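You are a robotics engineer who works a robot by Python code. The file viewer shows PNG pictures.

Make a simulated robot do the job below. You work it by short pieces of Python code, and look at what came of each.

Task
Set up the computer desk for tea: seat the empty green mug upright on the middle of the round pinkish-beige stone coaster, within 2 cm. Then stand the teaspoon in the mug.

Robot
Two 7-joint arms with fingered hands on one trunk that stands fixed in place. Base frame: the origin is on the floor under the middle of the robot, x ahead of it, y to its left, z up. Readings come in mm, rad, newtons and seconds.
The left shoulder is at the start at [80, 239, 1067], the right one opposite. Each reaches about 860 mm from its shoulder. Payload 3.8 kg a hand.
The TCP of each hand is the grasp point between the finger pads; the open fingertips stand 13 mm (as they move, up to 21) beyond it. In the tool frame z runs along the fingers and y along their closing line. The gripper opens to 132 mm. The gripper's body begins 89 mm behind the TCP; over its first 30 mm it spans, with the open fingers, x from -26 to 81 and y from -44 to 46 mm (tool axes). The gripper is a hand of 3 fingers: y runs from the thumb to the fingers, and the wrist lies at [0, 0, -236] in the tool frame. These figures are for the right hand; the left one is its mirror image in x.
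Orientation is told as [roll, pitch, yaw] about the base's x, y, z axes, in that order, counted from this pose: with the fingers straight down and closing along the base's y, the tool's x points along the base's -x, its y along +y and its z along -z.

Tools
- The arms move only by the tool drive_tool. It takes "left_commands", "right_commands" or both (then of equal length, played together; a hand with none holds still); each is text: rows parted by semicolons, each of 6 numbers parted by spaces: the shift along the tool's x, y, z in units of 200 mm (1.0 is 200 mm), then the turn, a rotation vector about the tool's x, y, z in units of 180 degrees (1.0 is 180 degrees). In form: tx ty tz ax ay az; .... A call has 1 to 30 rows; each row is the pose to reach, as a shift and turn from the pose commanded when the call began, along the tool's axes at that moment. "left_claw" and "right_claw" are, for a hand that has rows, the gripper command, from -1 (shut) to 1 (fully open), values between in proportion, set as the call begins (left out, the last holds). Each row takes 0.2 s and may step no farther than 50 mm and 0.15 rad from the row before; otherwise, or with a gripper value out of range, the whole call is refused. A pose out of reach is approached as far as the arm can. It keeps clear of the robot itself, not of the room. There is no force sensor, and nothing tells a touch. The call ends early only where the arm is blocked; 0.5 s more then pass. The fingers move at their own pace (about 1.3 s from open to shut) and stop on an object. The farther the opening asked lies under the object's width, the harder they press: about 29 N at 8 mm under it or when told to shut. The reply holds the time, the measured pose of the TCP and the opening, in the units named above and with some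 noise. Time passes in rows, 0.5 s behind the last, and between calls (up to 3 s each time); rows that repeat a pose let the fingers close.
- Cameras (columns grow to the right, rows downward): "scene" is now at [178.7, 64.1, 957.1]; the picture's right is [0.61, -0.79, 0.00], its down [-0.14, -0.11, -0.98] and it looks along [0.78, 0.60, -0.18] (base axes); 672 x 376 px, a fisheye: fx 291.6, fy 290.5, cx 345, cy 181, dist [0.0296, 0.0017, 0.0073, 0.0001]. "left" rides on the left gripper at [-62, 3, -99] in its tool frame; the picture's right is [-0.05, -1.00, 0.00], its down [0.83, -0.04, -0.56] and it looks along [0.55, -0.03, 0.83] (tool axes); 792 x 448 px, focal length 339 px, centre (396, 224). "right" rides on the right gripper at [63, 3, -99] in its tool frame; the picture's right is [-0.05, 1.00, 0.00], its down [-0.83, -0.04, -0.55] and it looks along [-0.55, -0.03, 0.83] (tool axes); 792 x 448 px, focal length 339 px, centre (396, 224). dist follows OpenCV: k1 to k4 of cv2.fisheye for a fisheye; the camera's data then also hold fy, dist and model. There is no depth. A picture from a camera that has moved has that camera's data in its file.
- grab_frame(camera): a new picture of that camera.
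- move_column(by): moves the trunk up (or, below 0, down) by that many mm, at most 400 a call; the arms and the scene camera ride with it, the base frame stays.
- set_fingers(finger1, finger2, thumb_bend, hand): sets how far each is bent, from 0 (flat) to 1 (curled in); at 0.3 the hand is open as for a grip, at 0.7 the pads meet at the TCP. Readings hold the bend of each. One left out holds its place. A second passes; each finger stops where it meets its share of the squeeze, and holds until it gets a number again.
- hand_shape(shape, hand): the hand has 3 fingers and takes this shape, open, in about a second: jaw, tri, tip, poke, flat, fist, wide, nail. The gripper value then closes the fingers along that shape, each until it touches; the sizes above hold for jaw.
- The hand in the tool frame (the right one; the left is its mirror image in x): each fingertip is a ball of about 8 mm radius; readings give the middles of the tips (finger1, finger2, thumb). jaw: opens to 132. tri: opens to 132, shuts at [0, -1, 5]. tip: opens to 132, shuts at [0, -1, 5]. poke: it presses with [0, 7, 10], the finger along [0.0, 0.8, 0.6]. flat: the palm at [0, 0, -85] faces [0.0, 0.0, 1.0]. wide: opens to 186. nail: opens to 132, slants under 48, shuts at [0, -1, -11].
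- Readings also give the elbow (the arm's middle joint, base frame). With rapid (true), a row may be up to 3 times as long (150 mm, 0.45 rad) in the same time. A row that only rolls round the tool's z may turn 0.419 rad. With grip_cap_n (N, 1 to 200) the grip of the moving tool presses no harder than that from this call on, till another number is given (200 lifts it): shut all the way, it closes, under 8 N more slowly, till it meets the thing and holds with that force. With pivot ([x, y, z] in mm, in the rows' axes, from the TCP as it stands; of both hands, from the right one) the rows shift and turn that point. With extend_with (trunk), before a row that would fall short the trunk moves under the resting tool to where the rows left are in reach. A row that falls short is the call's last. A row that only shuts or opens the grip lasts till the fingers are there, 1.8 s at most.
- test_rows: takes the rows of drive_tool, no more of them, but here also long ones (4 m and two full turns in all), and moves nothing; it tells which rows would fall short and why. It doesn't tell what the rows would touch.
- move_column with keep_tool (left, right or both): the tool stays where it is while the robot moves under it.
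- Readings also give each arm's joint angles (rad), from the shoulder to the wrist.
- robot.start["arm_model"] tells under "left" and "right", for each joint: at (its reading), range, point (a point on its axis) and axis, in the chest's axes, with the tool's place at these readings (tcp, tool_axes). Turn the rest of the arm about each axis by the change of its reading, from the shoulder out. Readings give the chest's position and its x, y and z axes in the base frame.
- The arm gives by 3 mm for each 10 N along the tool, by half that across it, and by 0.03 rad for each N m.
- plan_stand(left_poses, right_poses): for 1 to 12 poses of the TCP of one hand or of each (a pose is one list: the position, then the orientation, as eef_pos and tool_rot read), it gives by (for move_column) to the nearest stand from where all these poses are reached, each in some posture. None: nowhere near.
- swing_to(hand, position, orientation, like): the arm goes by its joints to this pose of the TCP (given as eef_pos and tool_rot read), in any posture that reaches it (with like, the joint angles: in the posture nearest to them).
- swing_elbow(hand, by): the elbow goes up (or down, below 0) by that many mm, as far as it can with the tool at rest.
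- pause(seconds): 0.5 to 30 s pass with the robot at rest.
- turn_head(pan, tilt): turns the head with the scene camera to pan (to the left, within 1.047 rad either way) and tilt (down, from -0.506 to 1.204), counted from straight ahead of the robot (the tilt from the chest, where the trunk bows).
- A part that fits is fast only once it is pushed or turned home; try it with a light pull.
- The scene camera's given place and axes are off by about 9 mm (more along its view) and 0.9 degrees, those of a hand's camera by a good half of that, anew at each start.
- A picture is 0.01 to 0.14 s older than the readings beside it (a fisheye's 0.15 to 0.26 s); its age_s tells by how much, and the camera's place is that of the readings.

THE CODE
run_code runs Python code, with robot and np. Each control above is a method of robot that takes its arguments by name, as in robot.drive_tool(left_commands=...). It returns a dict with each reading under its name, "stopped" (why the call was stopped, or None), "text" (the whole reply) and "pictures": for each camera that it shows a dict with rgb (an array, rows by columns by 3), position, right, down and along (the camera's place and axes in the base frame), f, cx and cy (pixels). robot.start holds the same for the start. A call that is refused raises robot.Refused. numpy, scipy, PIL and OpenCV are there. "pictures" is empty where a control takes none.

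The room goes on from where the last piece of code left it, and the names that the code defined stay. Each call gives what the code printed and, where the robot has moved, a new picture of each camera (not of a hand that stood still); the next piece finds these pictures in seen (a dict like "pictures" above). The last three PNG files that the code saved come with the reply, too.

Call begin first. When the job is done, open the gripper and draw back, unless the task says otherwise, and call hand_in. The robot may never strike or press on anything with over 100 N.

Request:
begin()

```text
The code runs in /workdir/runs/start0.
time_s: 0.0
left_eef_pos: [325.5, 466.4, 1121.3]
left_tool_rot: [0.001, 0.0, -0.001]
left_width: 132.0
left_shape: jaw
left_bend: [0.3, 0.3, 0.3]
left_fingertips: [[-12.6, 73.6, 5.2], [12.2, 73.8, 4.8], [-0.2, -75.5, 3.5]]
left_joint angles: [1.133, 2.438, -0.442, 1.756, -0.803, 1.758, -1.454]
left_elbow: [36.0, 476.9, 1281.7]
right_eef_pos: [438.6, 4.3, 1014.6]
right_tool_rot: [-0.001, -0.001, 0.001]
right_width: 131.9
right_shape: jaw
right_bend: [0.3, 0.3, 0.3]
right_fingertips: [[11.9, 74.2, 5.2], [-11.8, 73.7, 5.1], [0.4, -74.8, 3.9]]
right_joint angles: [2.051, 0.621, -0.86, 1.689, 1.712, -2.011, -0.007]
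right_elbow: [407.4, -266.4, 1119.2]
trunk travel left (down, up): [-375.0, 107.0]
chest position: [41.8, -0.0, 1074.6]
chest axes: [[0.8929, 0.0004, -0.4503], [-0.0004, 1.0, 0.0], [0.4503, 0.0002, 0.8929]]
head pan, tilt: [0.651, 0.182]
at 0 s; pictures: scene, right, left
```

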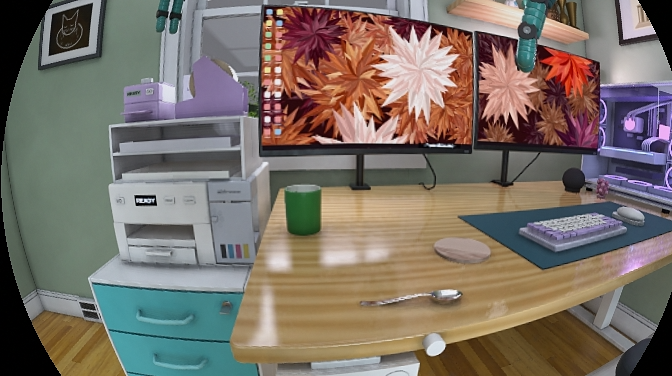

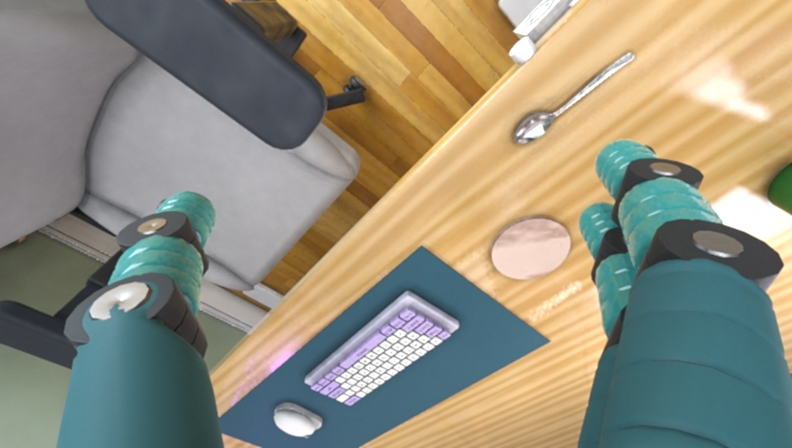

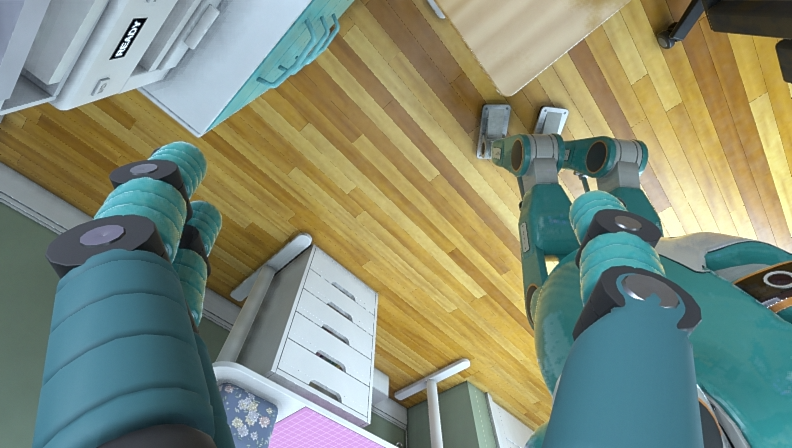

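```python
import numpy as np, cv2
from PIL import Image
S=robot.start
for k,v in S.items():
    if k not in('pictures','text'): print(k, v)
for c,p in S['pictures'].items():
    print(c,{k:(v if k!='rgb' else v.shape) for k,v in p.items()})
Image.fromarray(S['pictures']['scene']['rgb']).resize((1680,940),Image.LANCZOS).save('a.png')
Image.fromarray(S['pictures']['right']['rgb']).resize((1584,896),Image.LANCZOS).save('b.png')
```

```text
stopped None
time_s 0.0
left_eef_pos [325.5, 466.4, 1121.3]
left_tool_rot [0.001, 0.0, -0.001]
left_width 132.0
left_shape jaw
left_bend [0.3, 0.3, 0.3]
left_fingertips [[-12.6, 73.6, 5.2], [12.2, 73.8, 4.8], [-0.2, -75.5, 3.5]]
left_joint angles [1.133, 2.438, -0.442, 1.756, -0.803, 1.758, -1.454]
left_elbow [36.0, 476.9, 1281.7]
right_eef_pos [438.6, 4.3, 1014.6]
right_tool_rot [-0.001, -0.001, 0.001]
right_width 131.9
right_shape jaw
right_bend [0.3, 0.3, 0.3]
right_fingertips [[11.9, 74.2, 5.2], [-11.8, 73.7, 5.1], [0.4, -74.8, 3.9]]
right_joint angles [2.051, 0.621, -0.86, 1.689, 1.712, -2.011, -0.007]
right_elbow [407.4, -266.4, 1119.2]
trunk travel left (down, up) [-375.0, 107.0]
chest position [41.8, -0.0, 1074.6]
chest axes [[0.8929, 0.0004, -0.4503], [-0.0004, 1.0, 0.0], [0.4503, 0.0002, 0.8929]]
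head pan, tilt [0.651, 0.182]
arm_model {'left': {'at': [1.13202, 2.43788, -0.44104, 1.75667, -0.8032, 1.75755, -1.45351], 'range': [[-1.15192, 2.96706], [-0.40143, 2.56563], [-2.56563, 2.56563], [0.03491, 2.51327], [-2.86234, 2.86234], [-2.00713, 2.00713], [-3.00197, 3.00197]], 'point': [[20.0, 173.9, 0.0], [38.5, 239.4, 11.2], [-8.6, 310.9, 56.4], [-97.3, 478.2, 182.7], [-32.5, 488.9, 257.7], [126.9, 465.7, 380.2], [151.7, 465.7, 331.1]], 'axis': [[0.0, -0.9553, -0.2955], [0.4248, -0.2675, 0.8649], [0.4863, -0.7384, -0.4672], [0.5092, 0.674, -0.5352], [-0.7878, 0.1145, -0.6053], [0.1041, 0.9932, 0.0523], [-0.4504, 0.0002, 0.8929]], 'slides': [False, False, False, False, False, False, False], 'tcp': [233.3, 465.6, 169.2], 'tool_axes': [[-0.8929, -0.0004, -0.4504], [-0.0003, 1.0, -0.0004], [0.4504, -0.0002, -0.8929]]}, 'right': {'at': [2.04989, 0.62186, -0.86062, 1.69, 1.71252, -2.0101, -0.00663], 'range': [[-1.15192, 2.96706], [-0.40143, 2.56563], [-2.56563, 2.56563], [0.03491, 2.51327], [-2.86234, 2.86234], [-2.00713, 2.00713], [-3.00197, 3.00197]], 'point': [[20.0, -173.9, 0.0], [38.1, -234.1, 28.5], [119.5, -250.8, 77.9], [306.9, -263.5, 206.5], [313.5, -179.3, 259.4], [275.6, 3.9, 336.7], [300.4, 3.9, 287.6]], 'axis': [[0.0, -0.9553, 0.2955], [0.461, -0.2622, -0.8478], [0.8418, -0.1729, 0.5113], [-0.5325, -0.4201, 0.7348], [-0.1873, 0.9051, 0.3817], [0.8924, -0.0057, 0.4513], [0.4513, -0.0001, -0.8924]], 'slides': [False, False, False, False, False, False, False], 'tcp': [382.3, 3.9, 125.8], 'tool_axes': [[-0.8924, -0.0008, -0.4513], [-0.0007, 1.0, -0.0005], [0.4513, -0.0001, -0.8924]]}}
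scene {'position': array([178.7,  64.1, 957.1]), 'right': array([ 0.6067, -0.7949,  0.    ]), 'down': array([-0.1442, -0.11  , -0.9834]), 'along': array([ 0.7817,  0.5967, -0.1813]), 'f': 291.6, 'cx': 345.0, 'cy': 181.0, 'fy': 290.5, 'dist': array([0.0296, 0.0017, 0.0073, 0.0001]), 'model': 'fisheye', 'age_s': 0.202, 'rgb': (376, 672, 3)}
right {'position': array([ 376.8,    7.1, 1114.5]), 'right': array([ 5.190e-02,  9.986e-01, -2.000e-04]), 'down': array([ 0.8303, -0.043 ,  0.5557]), 'along': array([ 0.5549, -0.029 , -0.8314]), 'f': 338.7, 'cx': 396.0, 'cy': 224.0, 'age_s': 0.019, 'rgb': (448, 792, 3)}
left {'position': array([ 386.9,  469.3, 1221.5]), 'right': array([ 5.320e-02, -9.986e-01, -4.000e-04]), 'down': array([-0.8306, -0.0445,  0.555 ]), 'along': array([-0.5543, -0.0292, -0.8318]), 'f': 338.7, 'cx': 396.0, 'cy': 224.0, 'age_s': 0.03, 'rgb': (448, 792, 3)}
at 0 s; pictures: a.png, b.png
```

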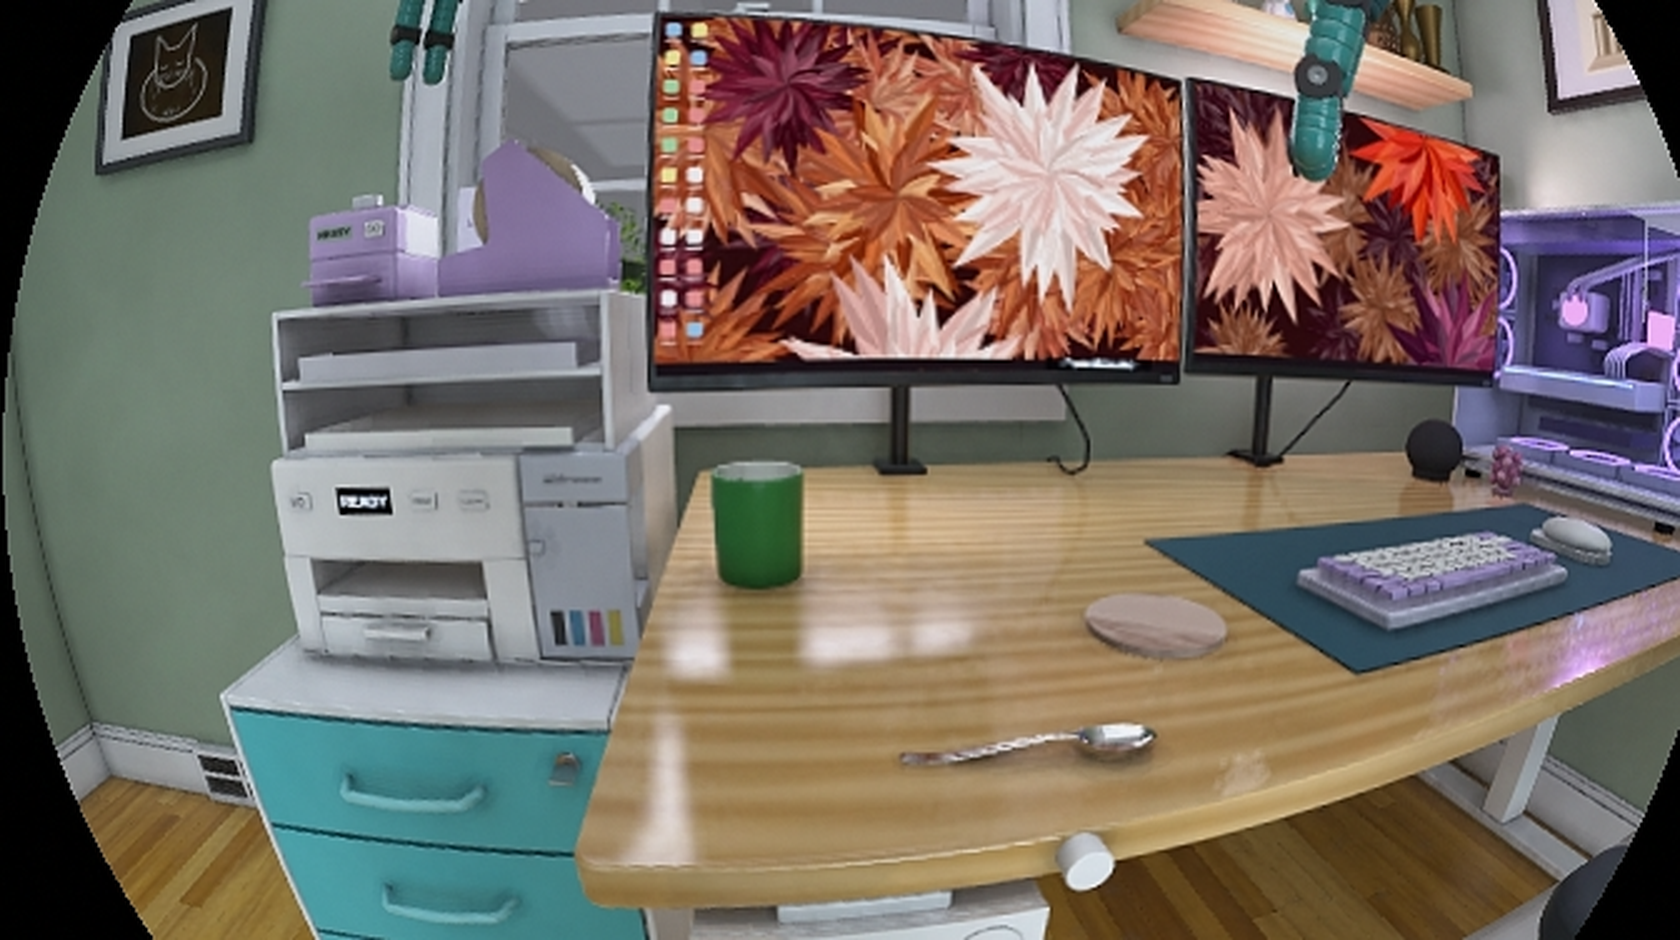

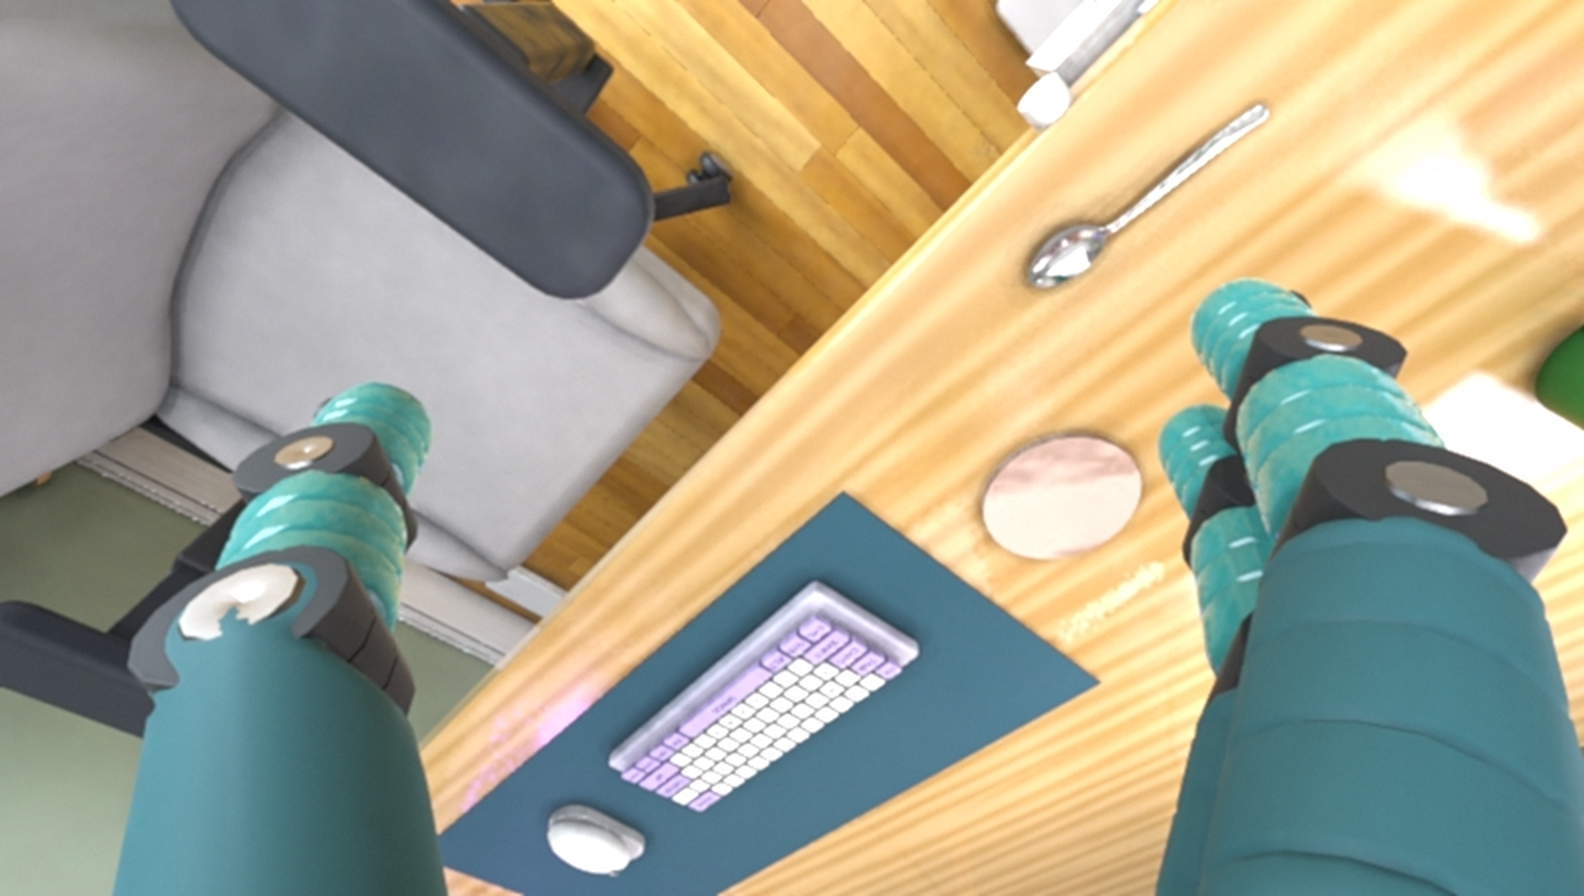

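```python
from scipy.spatial.transform import Rotation as Rot
np.set_printoptions(precision=3,suppress=True,linewidth=150)
def ray(p,u,v):
    if p.get('model')=='fisheye':
        K=np.array([[p['f'],0,p['cx']],[0,p['fy'],p['cy']],[0,0,1.]])
        xy=cv2.fisheye.undistortPoints(np.array([[[u,v]]],float),K,np.array(p['dist'],float))[0,0]
    else: xy=((u-p['cx'])/p['f'],(v-p['cy'])/p['f'])
    d=xy[0]*np.array(p['right'])+xy[1]*np.array(p['down'])+np.array(p['along'])
    return np.array(p['position'],float),d/np.linalg.norm(d)
def proj(p,X):
    X=np.atleast_2d(np.array(X,float))-p['position']
    c=np.stack([X@p['right'],X@p['down'],X@p['along']],1)
    if p.get('model')=='fisheye':
        r=np.hypot(c[:,0],c[:,1]); th=np.arctan2(r,c[:,2]); k=p['dist']
        td=th*(1+k[0]*th**2+k[1]*th**4+k[2]*th**6+k[3]*th**8)
        return np.stack([p['cx']+p['f']*td*c[:,0]/r,p['cy']+p['fy']*td*c[:,1]/r],1)
    return np.stack([p['cx']+p['f']*c[:,0]/c[:,2],p['cy']+p['f']*c[:,1]/c[:,2]],1)
def tri(*rs):
    A=np.zeros((3,3));b=np.zeros(3)
    for o,d in rs:
        M=np.eye(3)-np.outer(d,d);A+=M;b+=M@o
    X=np.linalg.solve(A,b)
    return X,[round(float(np.linalg.norm(np.cross(X-o,d))),1) for o,d in rs]
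def onz(p,u,v,z):
    o,d=ray(p,u,v);return o+d*(z-o[2])/d[2]
P0=S['pictures'];sc=P0['scene'];rc=P0['right']
for n,a,b in [('coaster',(1156,622),(1062,496)),('handle',(902,760),(1267,108)),('bowl tip',(1157,736),(1033,282)),('mat corner near',(1358,673),(845,491)),('mat far',(1144,542),(1100,682)),('knob',(1090,868),(1043,100))]:
    print(n,tri(ray(sc,a[0]/2.5,a[1]/2.5),ray(rc,b[0]/2,b[1]/2)))
```

```text
coaster (array([668.966, 174.977, 749.476]), [0.7, 0.7])
handle (array([434.875, 236.076, 745.497]), [1.1, 1.1])
bowl tip (array([515.193, 131.495, 751.775]), [1.8, 1.8])
mat corner near (array([660.774,  27.659, 744.501]), [1.0, 1.0])
mat far (array([878.917, 244.504, 743.149]), [0.7, 0.7])
knob (array([427.565, 130.966, 729.585]), [1.2, 1.2])
at 0 s; pictures: none, as the robot has not moved
```

```python
zt=744
for n,a in [('mug bottom front',(760,589)),('mug bl',(718,572)),('mug br',(802,572)),('desk corner',(580,858)),('desk left edge',(697,473)),('desk edge',(1200,803)),('stand',(900,472))]:
    print(n,onz(sc,a[0]/2.5,a[1]/2.5,zt))
for a in [(983,510),(1141,485),(1080,435),(1045,558)]: print(onz(rc,a[0]/2,a[1]/2,750))
Image.fromarray(sc['rgb'][165:255,260:350]).resize((900,900),Image.BICUBIC).save('a.png')
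```

```text
mug bottom front [563.817 461.895 744.   ]
mug bl [569.129 518.68  744.   ]
mug br [615.559 462.776 744.   ]
desk corner [286.032 293.486 744.   ]
desk left edge [827.231 854.347 744.   ]
desk edge [477.726  95.659 744.   ]
stand [1008.674  631.198  744.   ]
[678.23  123.198 750.   ]
[662.062 226.912 750.   ]
[619.626 178.664 750.   ]
[725.503 172.809 750.   ]
at 0 s; pictures: a.png
```

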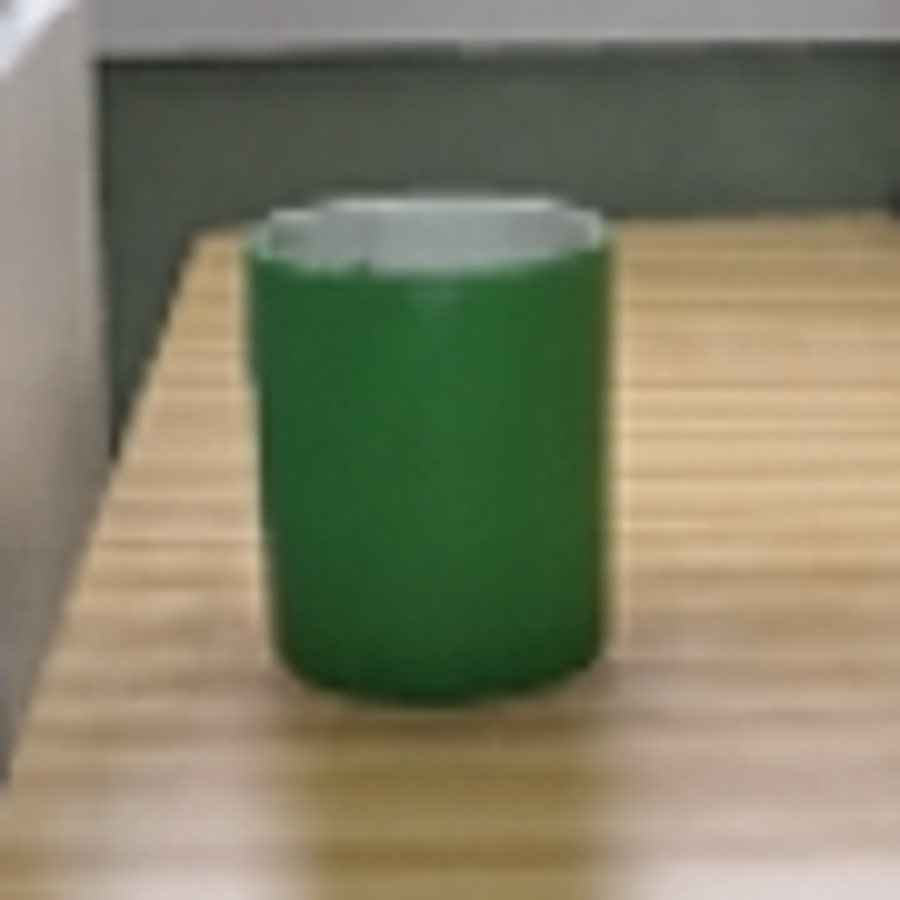

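```python
R0=np.diag([-1.,1,-1])
def rpy2R(rpy): return Rot.from_euler('xyz',rpy).as_matrix()@R0
def R2rpy(R): return Rot.from_matrix(R@R0.T).as_euler('xyz')
last=dict(S)
def upd(r):
    global last
    for k,v in r.items():
        if k not in('pictures',): last[k]=v
    return r
def pose(h): return np.array(last[h+'_eef_pos'],float),rpy2R(last[h+'_tool_rot'])
def rows_to(h,wps,step=30,astep=0.12,start=None):
    p0,Ra=start if start is not None else pose(h)
    rows=[];pp,Rp=p0,Ra
    for p,R in wps:
        p=np.array(p,float)
        if R is None:R=Rp
        rv=Rot.from_matrix(Rp.T@R).as_rotvec()
        n=max(1,int(np.ceil(max(np.linalg.norm(p-pp)/step,np.linalg.norm(rv)/astep))))
        for i in range(1,n+1):
            pi=pp+(p-pp)*i/n;Ri=Rp@Rot.from_rotvec(rv*i/n).as_matrix()
            rows.append(np.r_[Ra.T@(pi-p0)/200,Rot.from_matrix(Ra.T@Ri).as_rotvec()/np.pi])
        pp,Rp=p,R
    return rows
def fmt(rows): return '; '.join(' '.join('%.5f'%x for x in r) for r in rows)
def show(h):
    print(h,'pos',last[h+'_eef_pos'],'rot',last[h+'_tool_rot'],'w',last[h+'_width'],'q',last[h+'_joint angles'],'elbow',last[h+'_elbow'],'chest',last['chest position'],'stopped',last.get('stopped'))
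def go(h,p,R=None,step=30,astep=0.12,claw=None,via=[],hold=0,**kw):
    rows=rows_to(h,list(via)+[(p,R)],step,astep)
    rows+= [rows[-1]]*hold
    assert len(rows)<=30,len(rows)
    a={h+'_commands':fmt(rows)}
    if claw is not None:a[h+'_claw']=claw
    r=upd(robot.drive_tool(**a,**kw));show(h);return r
def test(h,wps,step=60,astep=0.25):
    r=robot.test_rows(**{h+'_commands':fmt(rows_to(h,wps,step,astep))});print(r['text']);return r
for yaw in [-135,-90,-45,45,90,135]:
    print(yaw);test('left',[([450,380,1020],rpy2R([0,0,np.radians(yaw)]))])
for yaw in [-135,-90,-45,0,45,90,135]:
    print(yaw,robot.plan_stand(left_poses=[[590,489,810,0,0,np.radians(yaw)],[590,489,880,0,0,np.radians(yaw)],[669,175,880,0,0,np.radians(yaw)],[669,175,815,0,0,np.radians(yaw)]])['text'])
```

```text
-135
left hand would fall short: row 10 (row 10: joint 6, 7 at its end (1 is at the shoulder); short by 18.0 mm and 0.244 rad; another posture of the arm reaches the last pose; with extend_with the robot looks for a place from which the rows are in reach)
left fingertips at the last pose, as now bent (base frame): [[494.0, 319.0, 1014.0], [511.0, 336.0, 1014.0], [397.0, 432.0, 1015.0]]
-90
every row is in reach
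left fingertips at the last pose, as now bent (base frame): [[524.0, 367.0, 1014.0], [524.0, 391.0, 1014.0], [375.0, 379.0, 1015.0]]
-45
every row is in reach
left fingertips at the last pose, as now bent (base frame): [[511.0, 423.0, 1014.0], [494.0, 440.0, 1014.0], [397.0, 326.0, 1015.0]]
45
every row is in reach
left fingertips at the last pose, as now bent (base frame): [[406.0, 440.0, 1014.0], [389.0, 423.0, 1014.0], [503.0, 326.0, 1015.0]]
90
every row is in reach
left fingertips at the last pose, as now bent (base frame): [[376.0, 391.0, 1014.0], [376.0, 367.0, 1014.0], [525.0, 379.0, 1015.0]]
135
every row is in reach
left fingertips at the last pose, as now bent (base frame): [[389.0, 335.0, 1014.0], [406.0, 318.0, 1014.0], [503.0, 432.0, 1015.0]]
-135 by: None
-90 by: None
-45 by: None
0 by: None
45 by: None
90 by: None
135 by: None
at 0 s; pictures: scene
```

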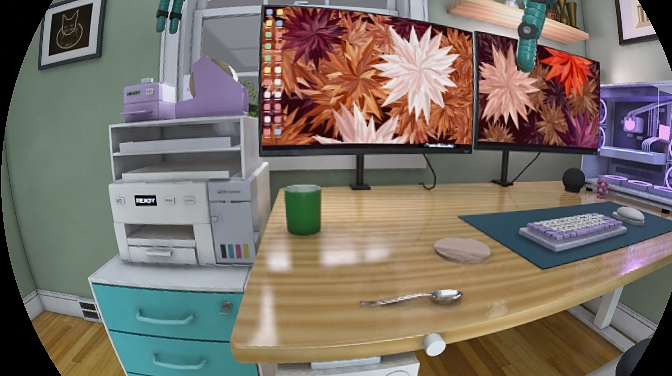

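```python
from scipy.optimize import least_squares
AM=S['arm_model']
def chest():
    return np.array(last['chest position'],float),np.array(last['chest axes'],float).T
def fk(h,q,ch=None,full=False):
    m=AM[h];c,C=ch if ch is not None else chest()
    R=np.eye(3);t=np.zeros(3);pts=[]
    for i in range(7):
        a=np.array(m['axis'][i]);a=a/np.linalg.norm(a);p=np.array(m['point'][i])
        pts.append(c+C@(R@p+t))
        Ri=cv2.Rodrigues(a*(q[i]-m['at'][i]))[0]
        t=R@(p-Ri@p)+t;R=R@Ri
    P=c+C@(R@np.array(m['tcp'])+t);Rt=C@R@np.array(m['tool_axes']).T
    return (P,Rt,pts) if full else (P,Rt)
print(fk('left',last['left_joint angles']),fk('right',last['right_joint angles']))
def ik(h,p,R,q0,ch=None,marg=0.05,w=0.5):
    rg=np.array(AM[h]['range']);lo=rg[:,0]+marg;hi=rg[:,1]-marg
    q0=np.clip(q0,lo+1e-4,hi-1e-4)
    def f(q):
        P,Rt=fk(h,q,ch)
        return np.r_[P-p,200*cv2.Rodrigues(Rt.T@R)[0].ravel(),w*(q-q0)]
    s=least_squares(f,q0,bounds=(lo,hi),max_nfev=60)
    return s.x,np.linalg.norm(s.fun[:6])
def toolR(az,tilt,roll):
    # fingers point toward azimuth az, tilted from straight down by tilt; roll=0: tool x points away (toward az)/up
    az,tilt,roll=np.radians([az,tilt,roll])
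    d=np.array([np.cos(az),np.sin(az),0]);z=d*np.sin(tilt)-np.array([0,0,1])*np.cos(tilt)
    x=d*np.cos(tilt)+np.array([0,0,1])*np.sin(tilt);y=np.cross(z,x)
    return np.stack([x,y,z],1)@Rot.from_rotvec([0,0,roll]).as_matrix()
def PS(p,R): return list(map(float,p))+list(map(float,R2rpy(R)))
for tilt in [0,15,30,45,60,75]:
  for roll in [0,180,90]:
    a=robot.plan_stand(left_poses=[PS([590,489,810],toolR(30,tilt,roll)),PS([590,489,870],toolR(30,tilt,roll))])['text']
    b=robot.plan_stand(left_poses=[PS([669,175,815],toolR(-10,tilt,roll)),PS([669,175,870],toolR(-10,tilt,roll))])['text']
    print(tilt,roll,a,b)
```

```text
(array([ 325.992,  465.919, 1120.774]), array([[-1.   , -0.001,  0.   ],
       [-0.001,  1.   , -0.001],
       [-0.   , -0.001, -1.   ]])) (array([ 439.891,    4.319, 1015.33 ]), array([[-1.   , -0.002,  0.002],
       [-0.002,  1.   , -0.   ],
       [-0.002, -0.   , -1.   ]]))
0 0 by: -100.0 by: None
0 180 by: -100.0 by: None
0 90 by: -100.0 by: None
15 0 by: -100.0 by: -100.0
15 180 by: -100.0 by: -100.0
15 90 by: -100.0 by: -100.0
30 0 by: 0.0 by: 0.0
30 180 by: 0.0 by: 0.0
30 90 by: 0.0 by: 0.0
45 0 by: 0.0 by: 0.0
45 180 by: 0.0 by: 0.0
45 90 by: 0.0 by: 0.0
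60 0 by: 0.0 by: 0.0
60 180 by: 0.0 by: 0.0
60 90 by: 0.0 by: 0.0
75 0 by: 0.0 by: 0.0
75 180 by: 0.0 by: 0.0
75 90 by: 0.0 by: 0.0
at 0 s; pictures: scene
```

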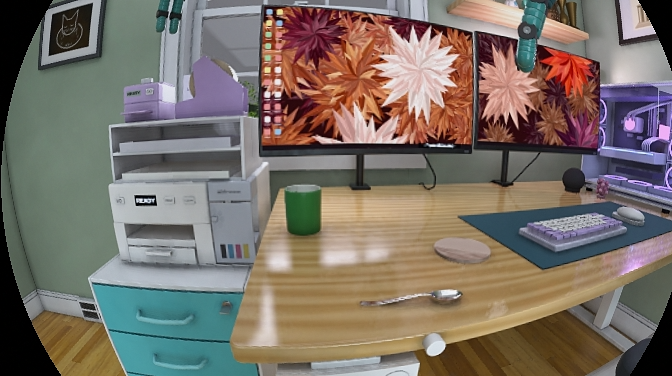

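```python
R=toolR(35,50,180)
r=test('left',[([490,420,1000],R)])
if 'every row' in r['text']:
    r=go('left',[490,420,1000],R)
```

```text
every row is in reach
left fingertips at the last pose, as now bent (base frame): [[457.0, 486.0, 1005.0], [444.0, 478.0, 987.0], [536.0, 360.0, 997.0]]
left pos [490.8, 420.0, 999.6] rot [-0.003, -0.874, 0.613] w 132.0 q [0.909, 1.862, -0.209, 2.37, -2.112, 1.546, 0.035] elbow [149.6, 543.7, 1153.4] chest [42.0, 0.3, 1075.0] stopped None
at 2 s; pictures: scene, left
```

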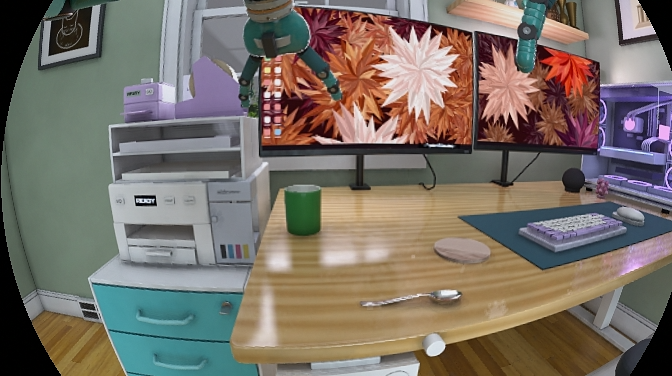

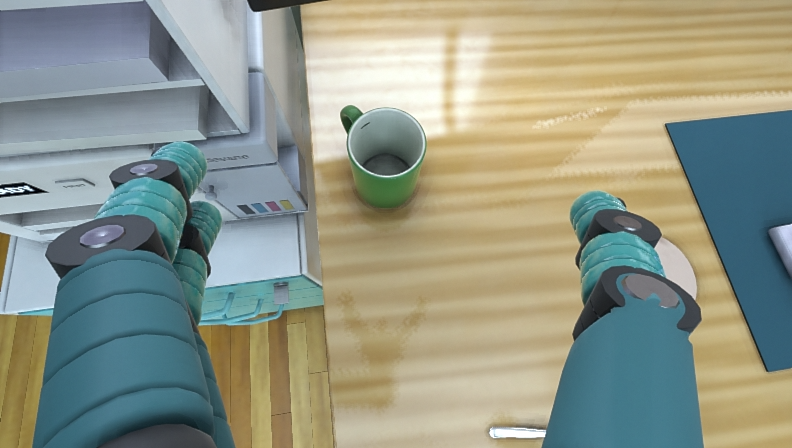

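```python
L1=seen['left']; S1=seen['scene']
def crop(p,x0,y0,x1,y1,k,name,pts=None):
    im=np.array(Image.fromarray(p['rgb'][y0:y1,x0:x1]).resize(((x1-x0)*k,(y1-y0)*k),Image.BICUBIC))
    if pts is not None:
        for u,v in proj(p,pts): cv2.circle(im,(int((u-x0+.5)*k),int((v-y0+.5)*k)),2,(255,0,0),-1)
    Image.fromarray(im).save(name)
crop(L1,320,90,450,220,7,'a.png')
```

```text
at 2 s; pictures: a.png
```

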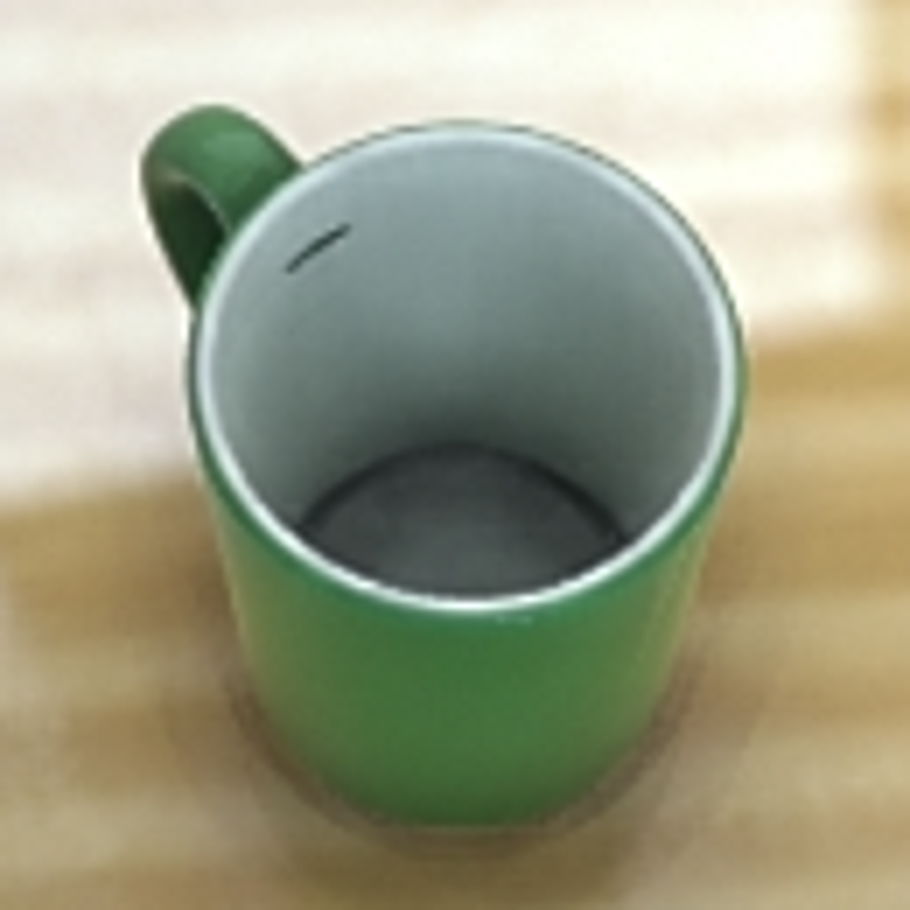

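```python
def cp(x0,y0,k,u,v): return (x0+u/k-.5,y0+v/k-.5)
rimL=[cp(320,90,7,*a) for a in [(190,365),(460,120),(745,375),(470,617),(300,170),(660,200),(670,540),(270,540)]]
rc_=np.mean(rimL[:4],0)
X,e=tri(ray(L1,*rc_),ray(sc,*cp(260,165,10,432,235)));print(X,e)
def fitc(P):
    P=np.array(P)[:,:2];A=np.c_[2*P,np.ones(len(P))];s=np.linalg.lstsq(A,(P**2).sum(1),rcond=None)[0]
    r=np.sqrt(s[2]+s[:2]@s[:2]);return s[:2],r,np.std(np.linalg.norm(P-s[:2],axis=1))
for z in [825,830,835,840]:
    print(z,fitc([onz(L1,*a,z) for a in rimL]), onz(L1,*cp(320,90,7,170,125),z-15))
print(onz(L1,*cp(320,90,7,465,828),744))
print('mat',onz(L1,665,124,744),onz(L1,768,371,744),'spoon',onz(L1,490,432,746))
print('mon',tri(ray(L1,252,12),ray(sc,260,155)))
print('shelf',tri(ray(L1,248,130),ray(sc,609/2.5,449/2.5)))
```

```text
[590.075 492.974 833.507] [3.7, 3.7]
825 (array([592.201, 498.728]), np.float64(37.354458207585715), np.float64(0.23658141331760174)) [602.892 561.289 810.   ]
830 (array([589.867, 497.042]), np.float64(36.700722502172525), np.float64(0.23244103156544044)) [600.496 558.647 815.   ]
835 (array([587.532, 495.356]), np.float64(36.04698679675897), np.float64(0.22830064981327908)) [598.1   556.005 820.   ]
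840 (array([585.198, 493.67 ]), np.float64(35.39325109133518), np.float64(0.22416026806111303)) [595.704 553.363 825.   ]
[561.954 474.497 744.   ]
mat [872.166 260.551 744.   ] [664.257  48.269 744.   ] spoon [441.936 256.343 746.   ]
mon (array([584.019, 625.102, 897.164]), [1.2, 1.2])
shelf (array([514.239, 588.677, 852.08 ]), [1.2, 1.2])
at 2 s; pictures: none, as the robot has not moved
```

```python
views={'R0':rc,'L1':L1,'S0':sc}
r=go('right',[470,-30,980],toolR(50,35,0),hold=1)
views['R1']=robot.grab_frame(camera='right')['pictures']['right']
r=go('left',[520,330,960],toolR(10,45,180),hold=1)
views['L2']=robot.grab_frame(camera='left')['pictures']['left']
```

```text
right pos [469.6, -29.5, 981.0] rot [-0.005, 0.613, -2.277] w 131.9 q [1.873, 1.148, -0.944, 2.234, 1.442, -1.283, 2.272] elbow [349.2, -427.9, 1110.2] chest [42.1, 0.6, 1072.0] stopped None
left pos [520.3, 329.0, 958.8] rot [-0.001, -0.789, 0.177] w 132.0 q [1.025, 1.667, -0.309, 2.372, -2.11, 1.393, -0.291] elbow [183.4, 544.3, 1097.9] chest [41.8, 0.4, 1071.9] stopped None
at 8 s; pictures: scene, right, left
```

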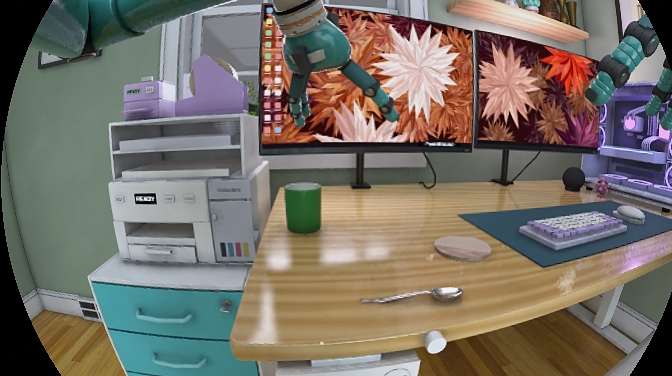

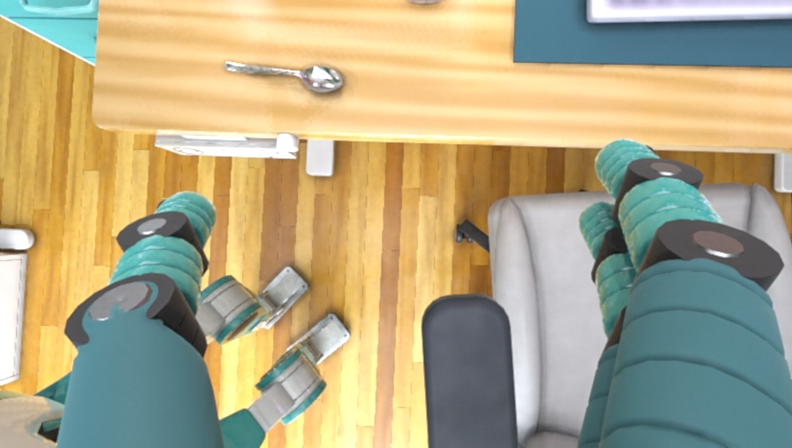

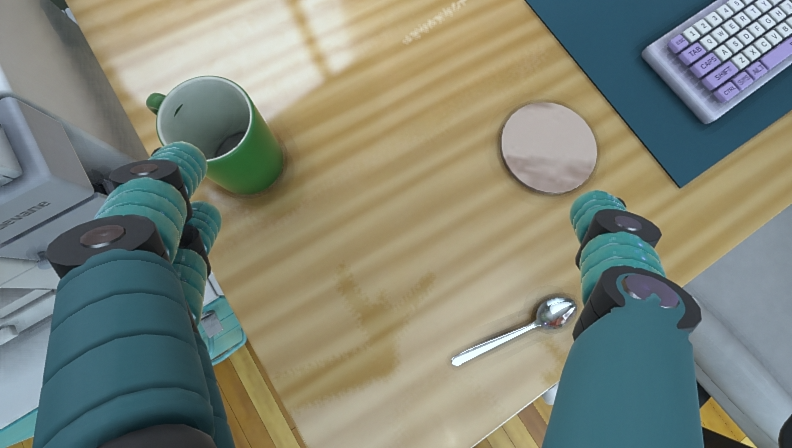

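```python
r=go('left',[500,260,930],toolR(-25,40,180),hold=1)
views['L3']=robot.grab_frame(camera='left')['pictures']['left']
r=go('right',[500,-20,960],toolR(60,60,0),hold=1)
views['R2']=robot.grab_frame(camera='right')['pictures']['right']
views['S2']=robot.grab_frame(camera='scene')['pictures']['scene']
for n,k in zip('abc',['L2','L3','R2']):
    Image.fromarray(views[k]['rgb']).resize((1584,896),Image.BICUBIC).save(n+'.png')
```

```text
left pos [499.7, 260.1, 931.2] rot [-0.009, -0.699, -0.431] w 132.0 q [0.867, 1.754, -0.253, 2.323, -1.77, 0.949, -0.93] elbow [163.0, 547.0, 1118.4] chest [41.8, 0.3, 1072.0] stopped None
right pos [499.3, -20.5, 959.4] rot [0.013, 1.049, -2.085] w 131.9 q [1.478, 1.269, -0.862, 2.281, 1.148, -0.696, 2.035] elbow [300.3, -476.4, 1042.2] chest [42.5, 0.5, 1070.9] stopped None
at 11 s; pictures: scene, right, left, a.png, b.png, c.png
```

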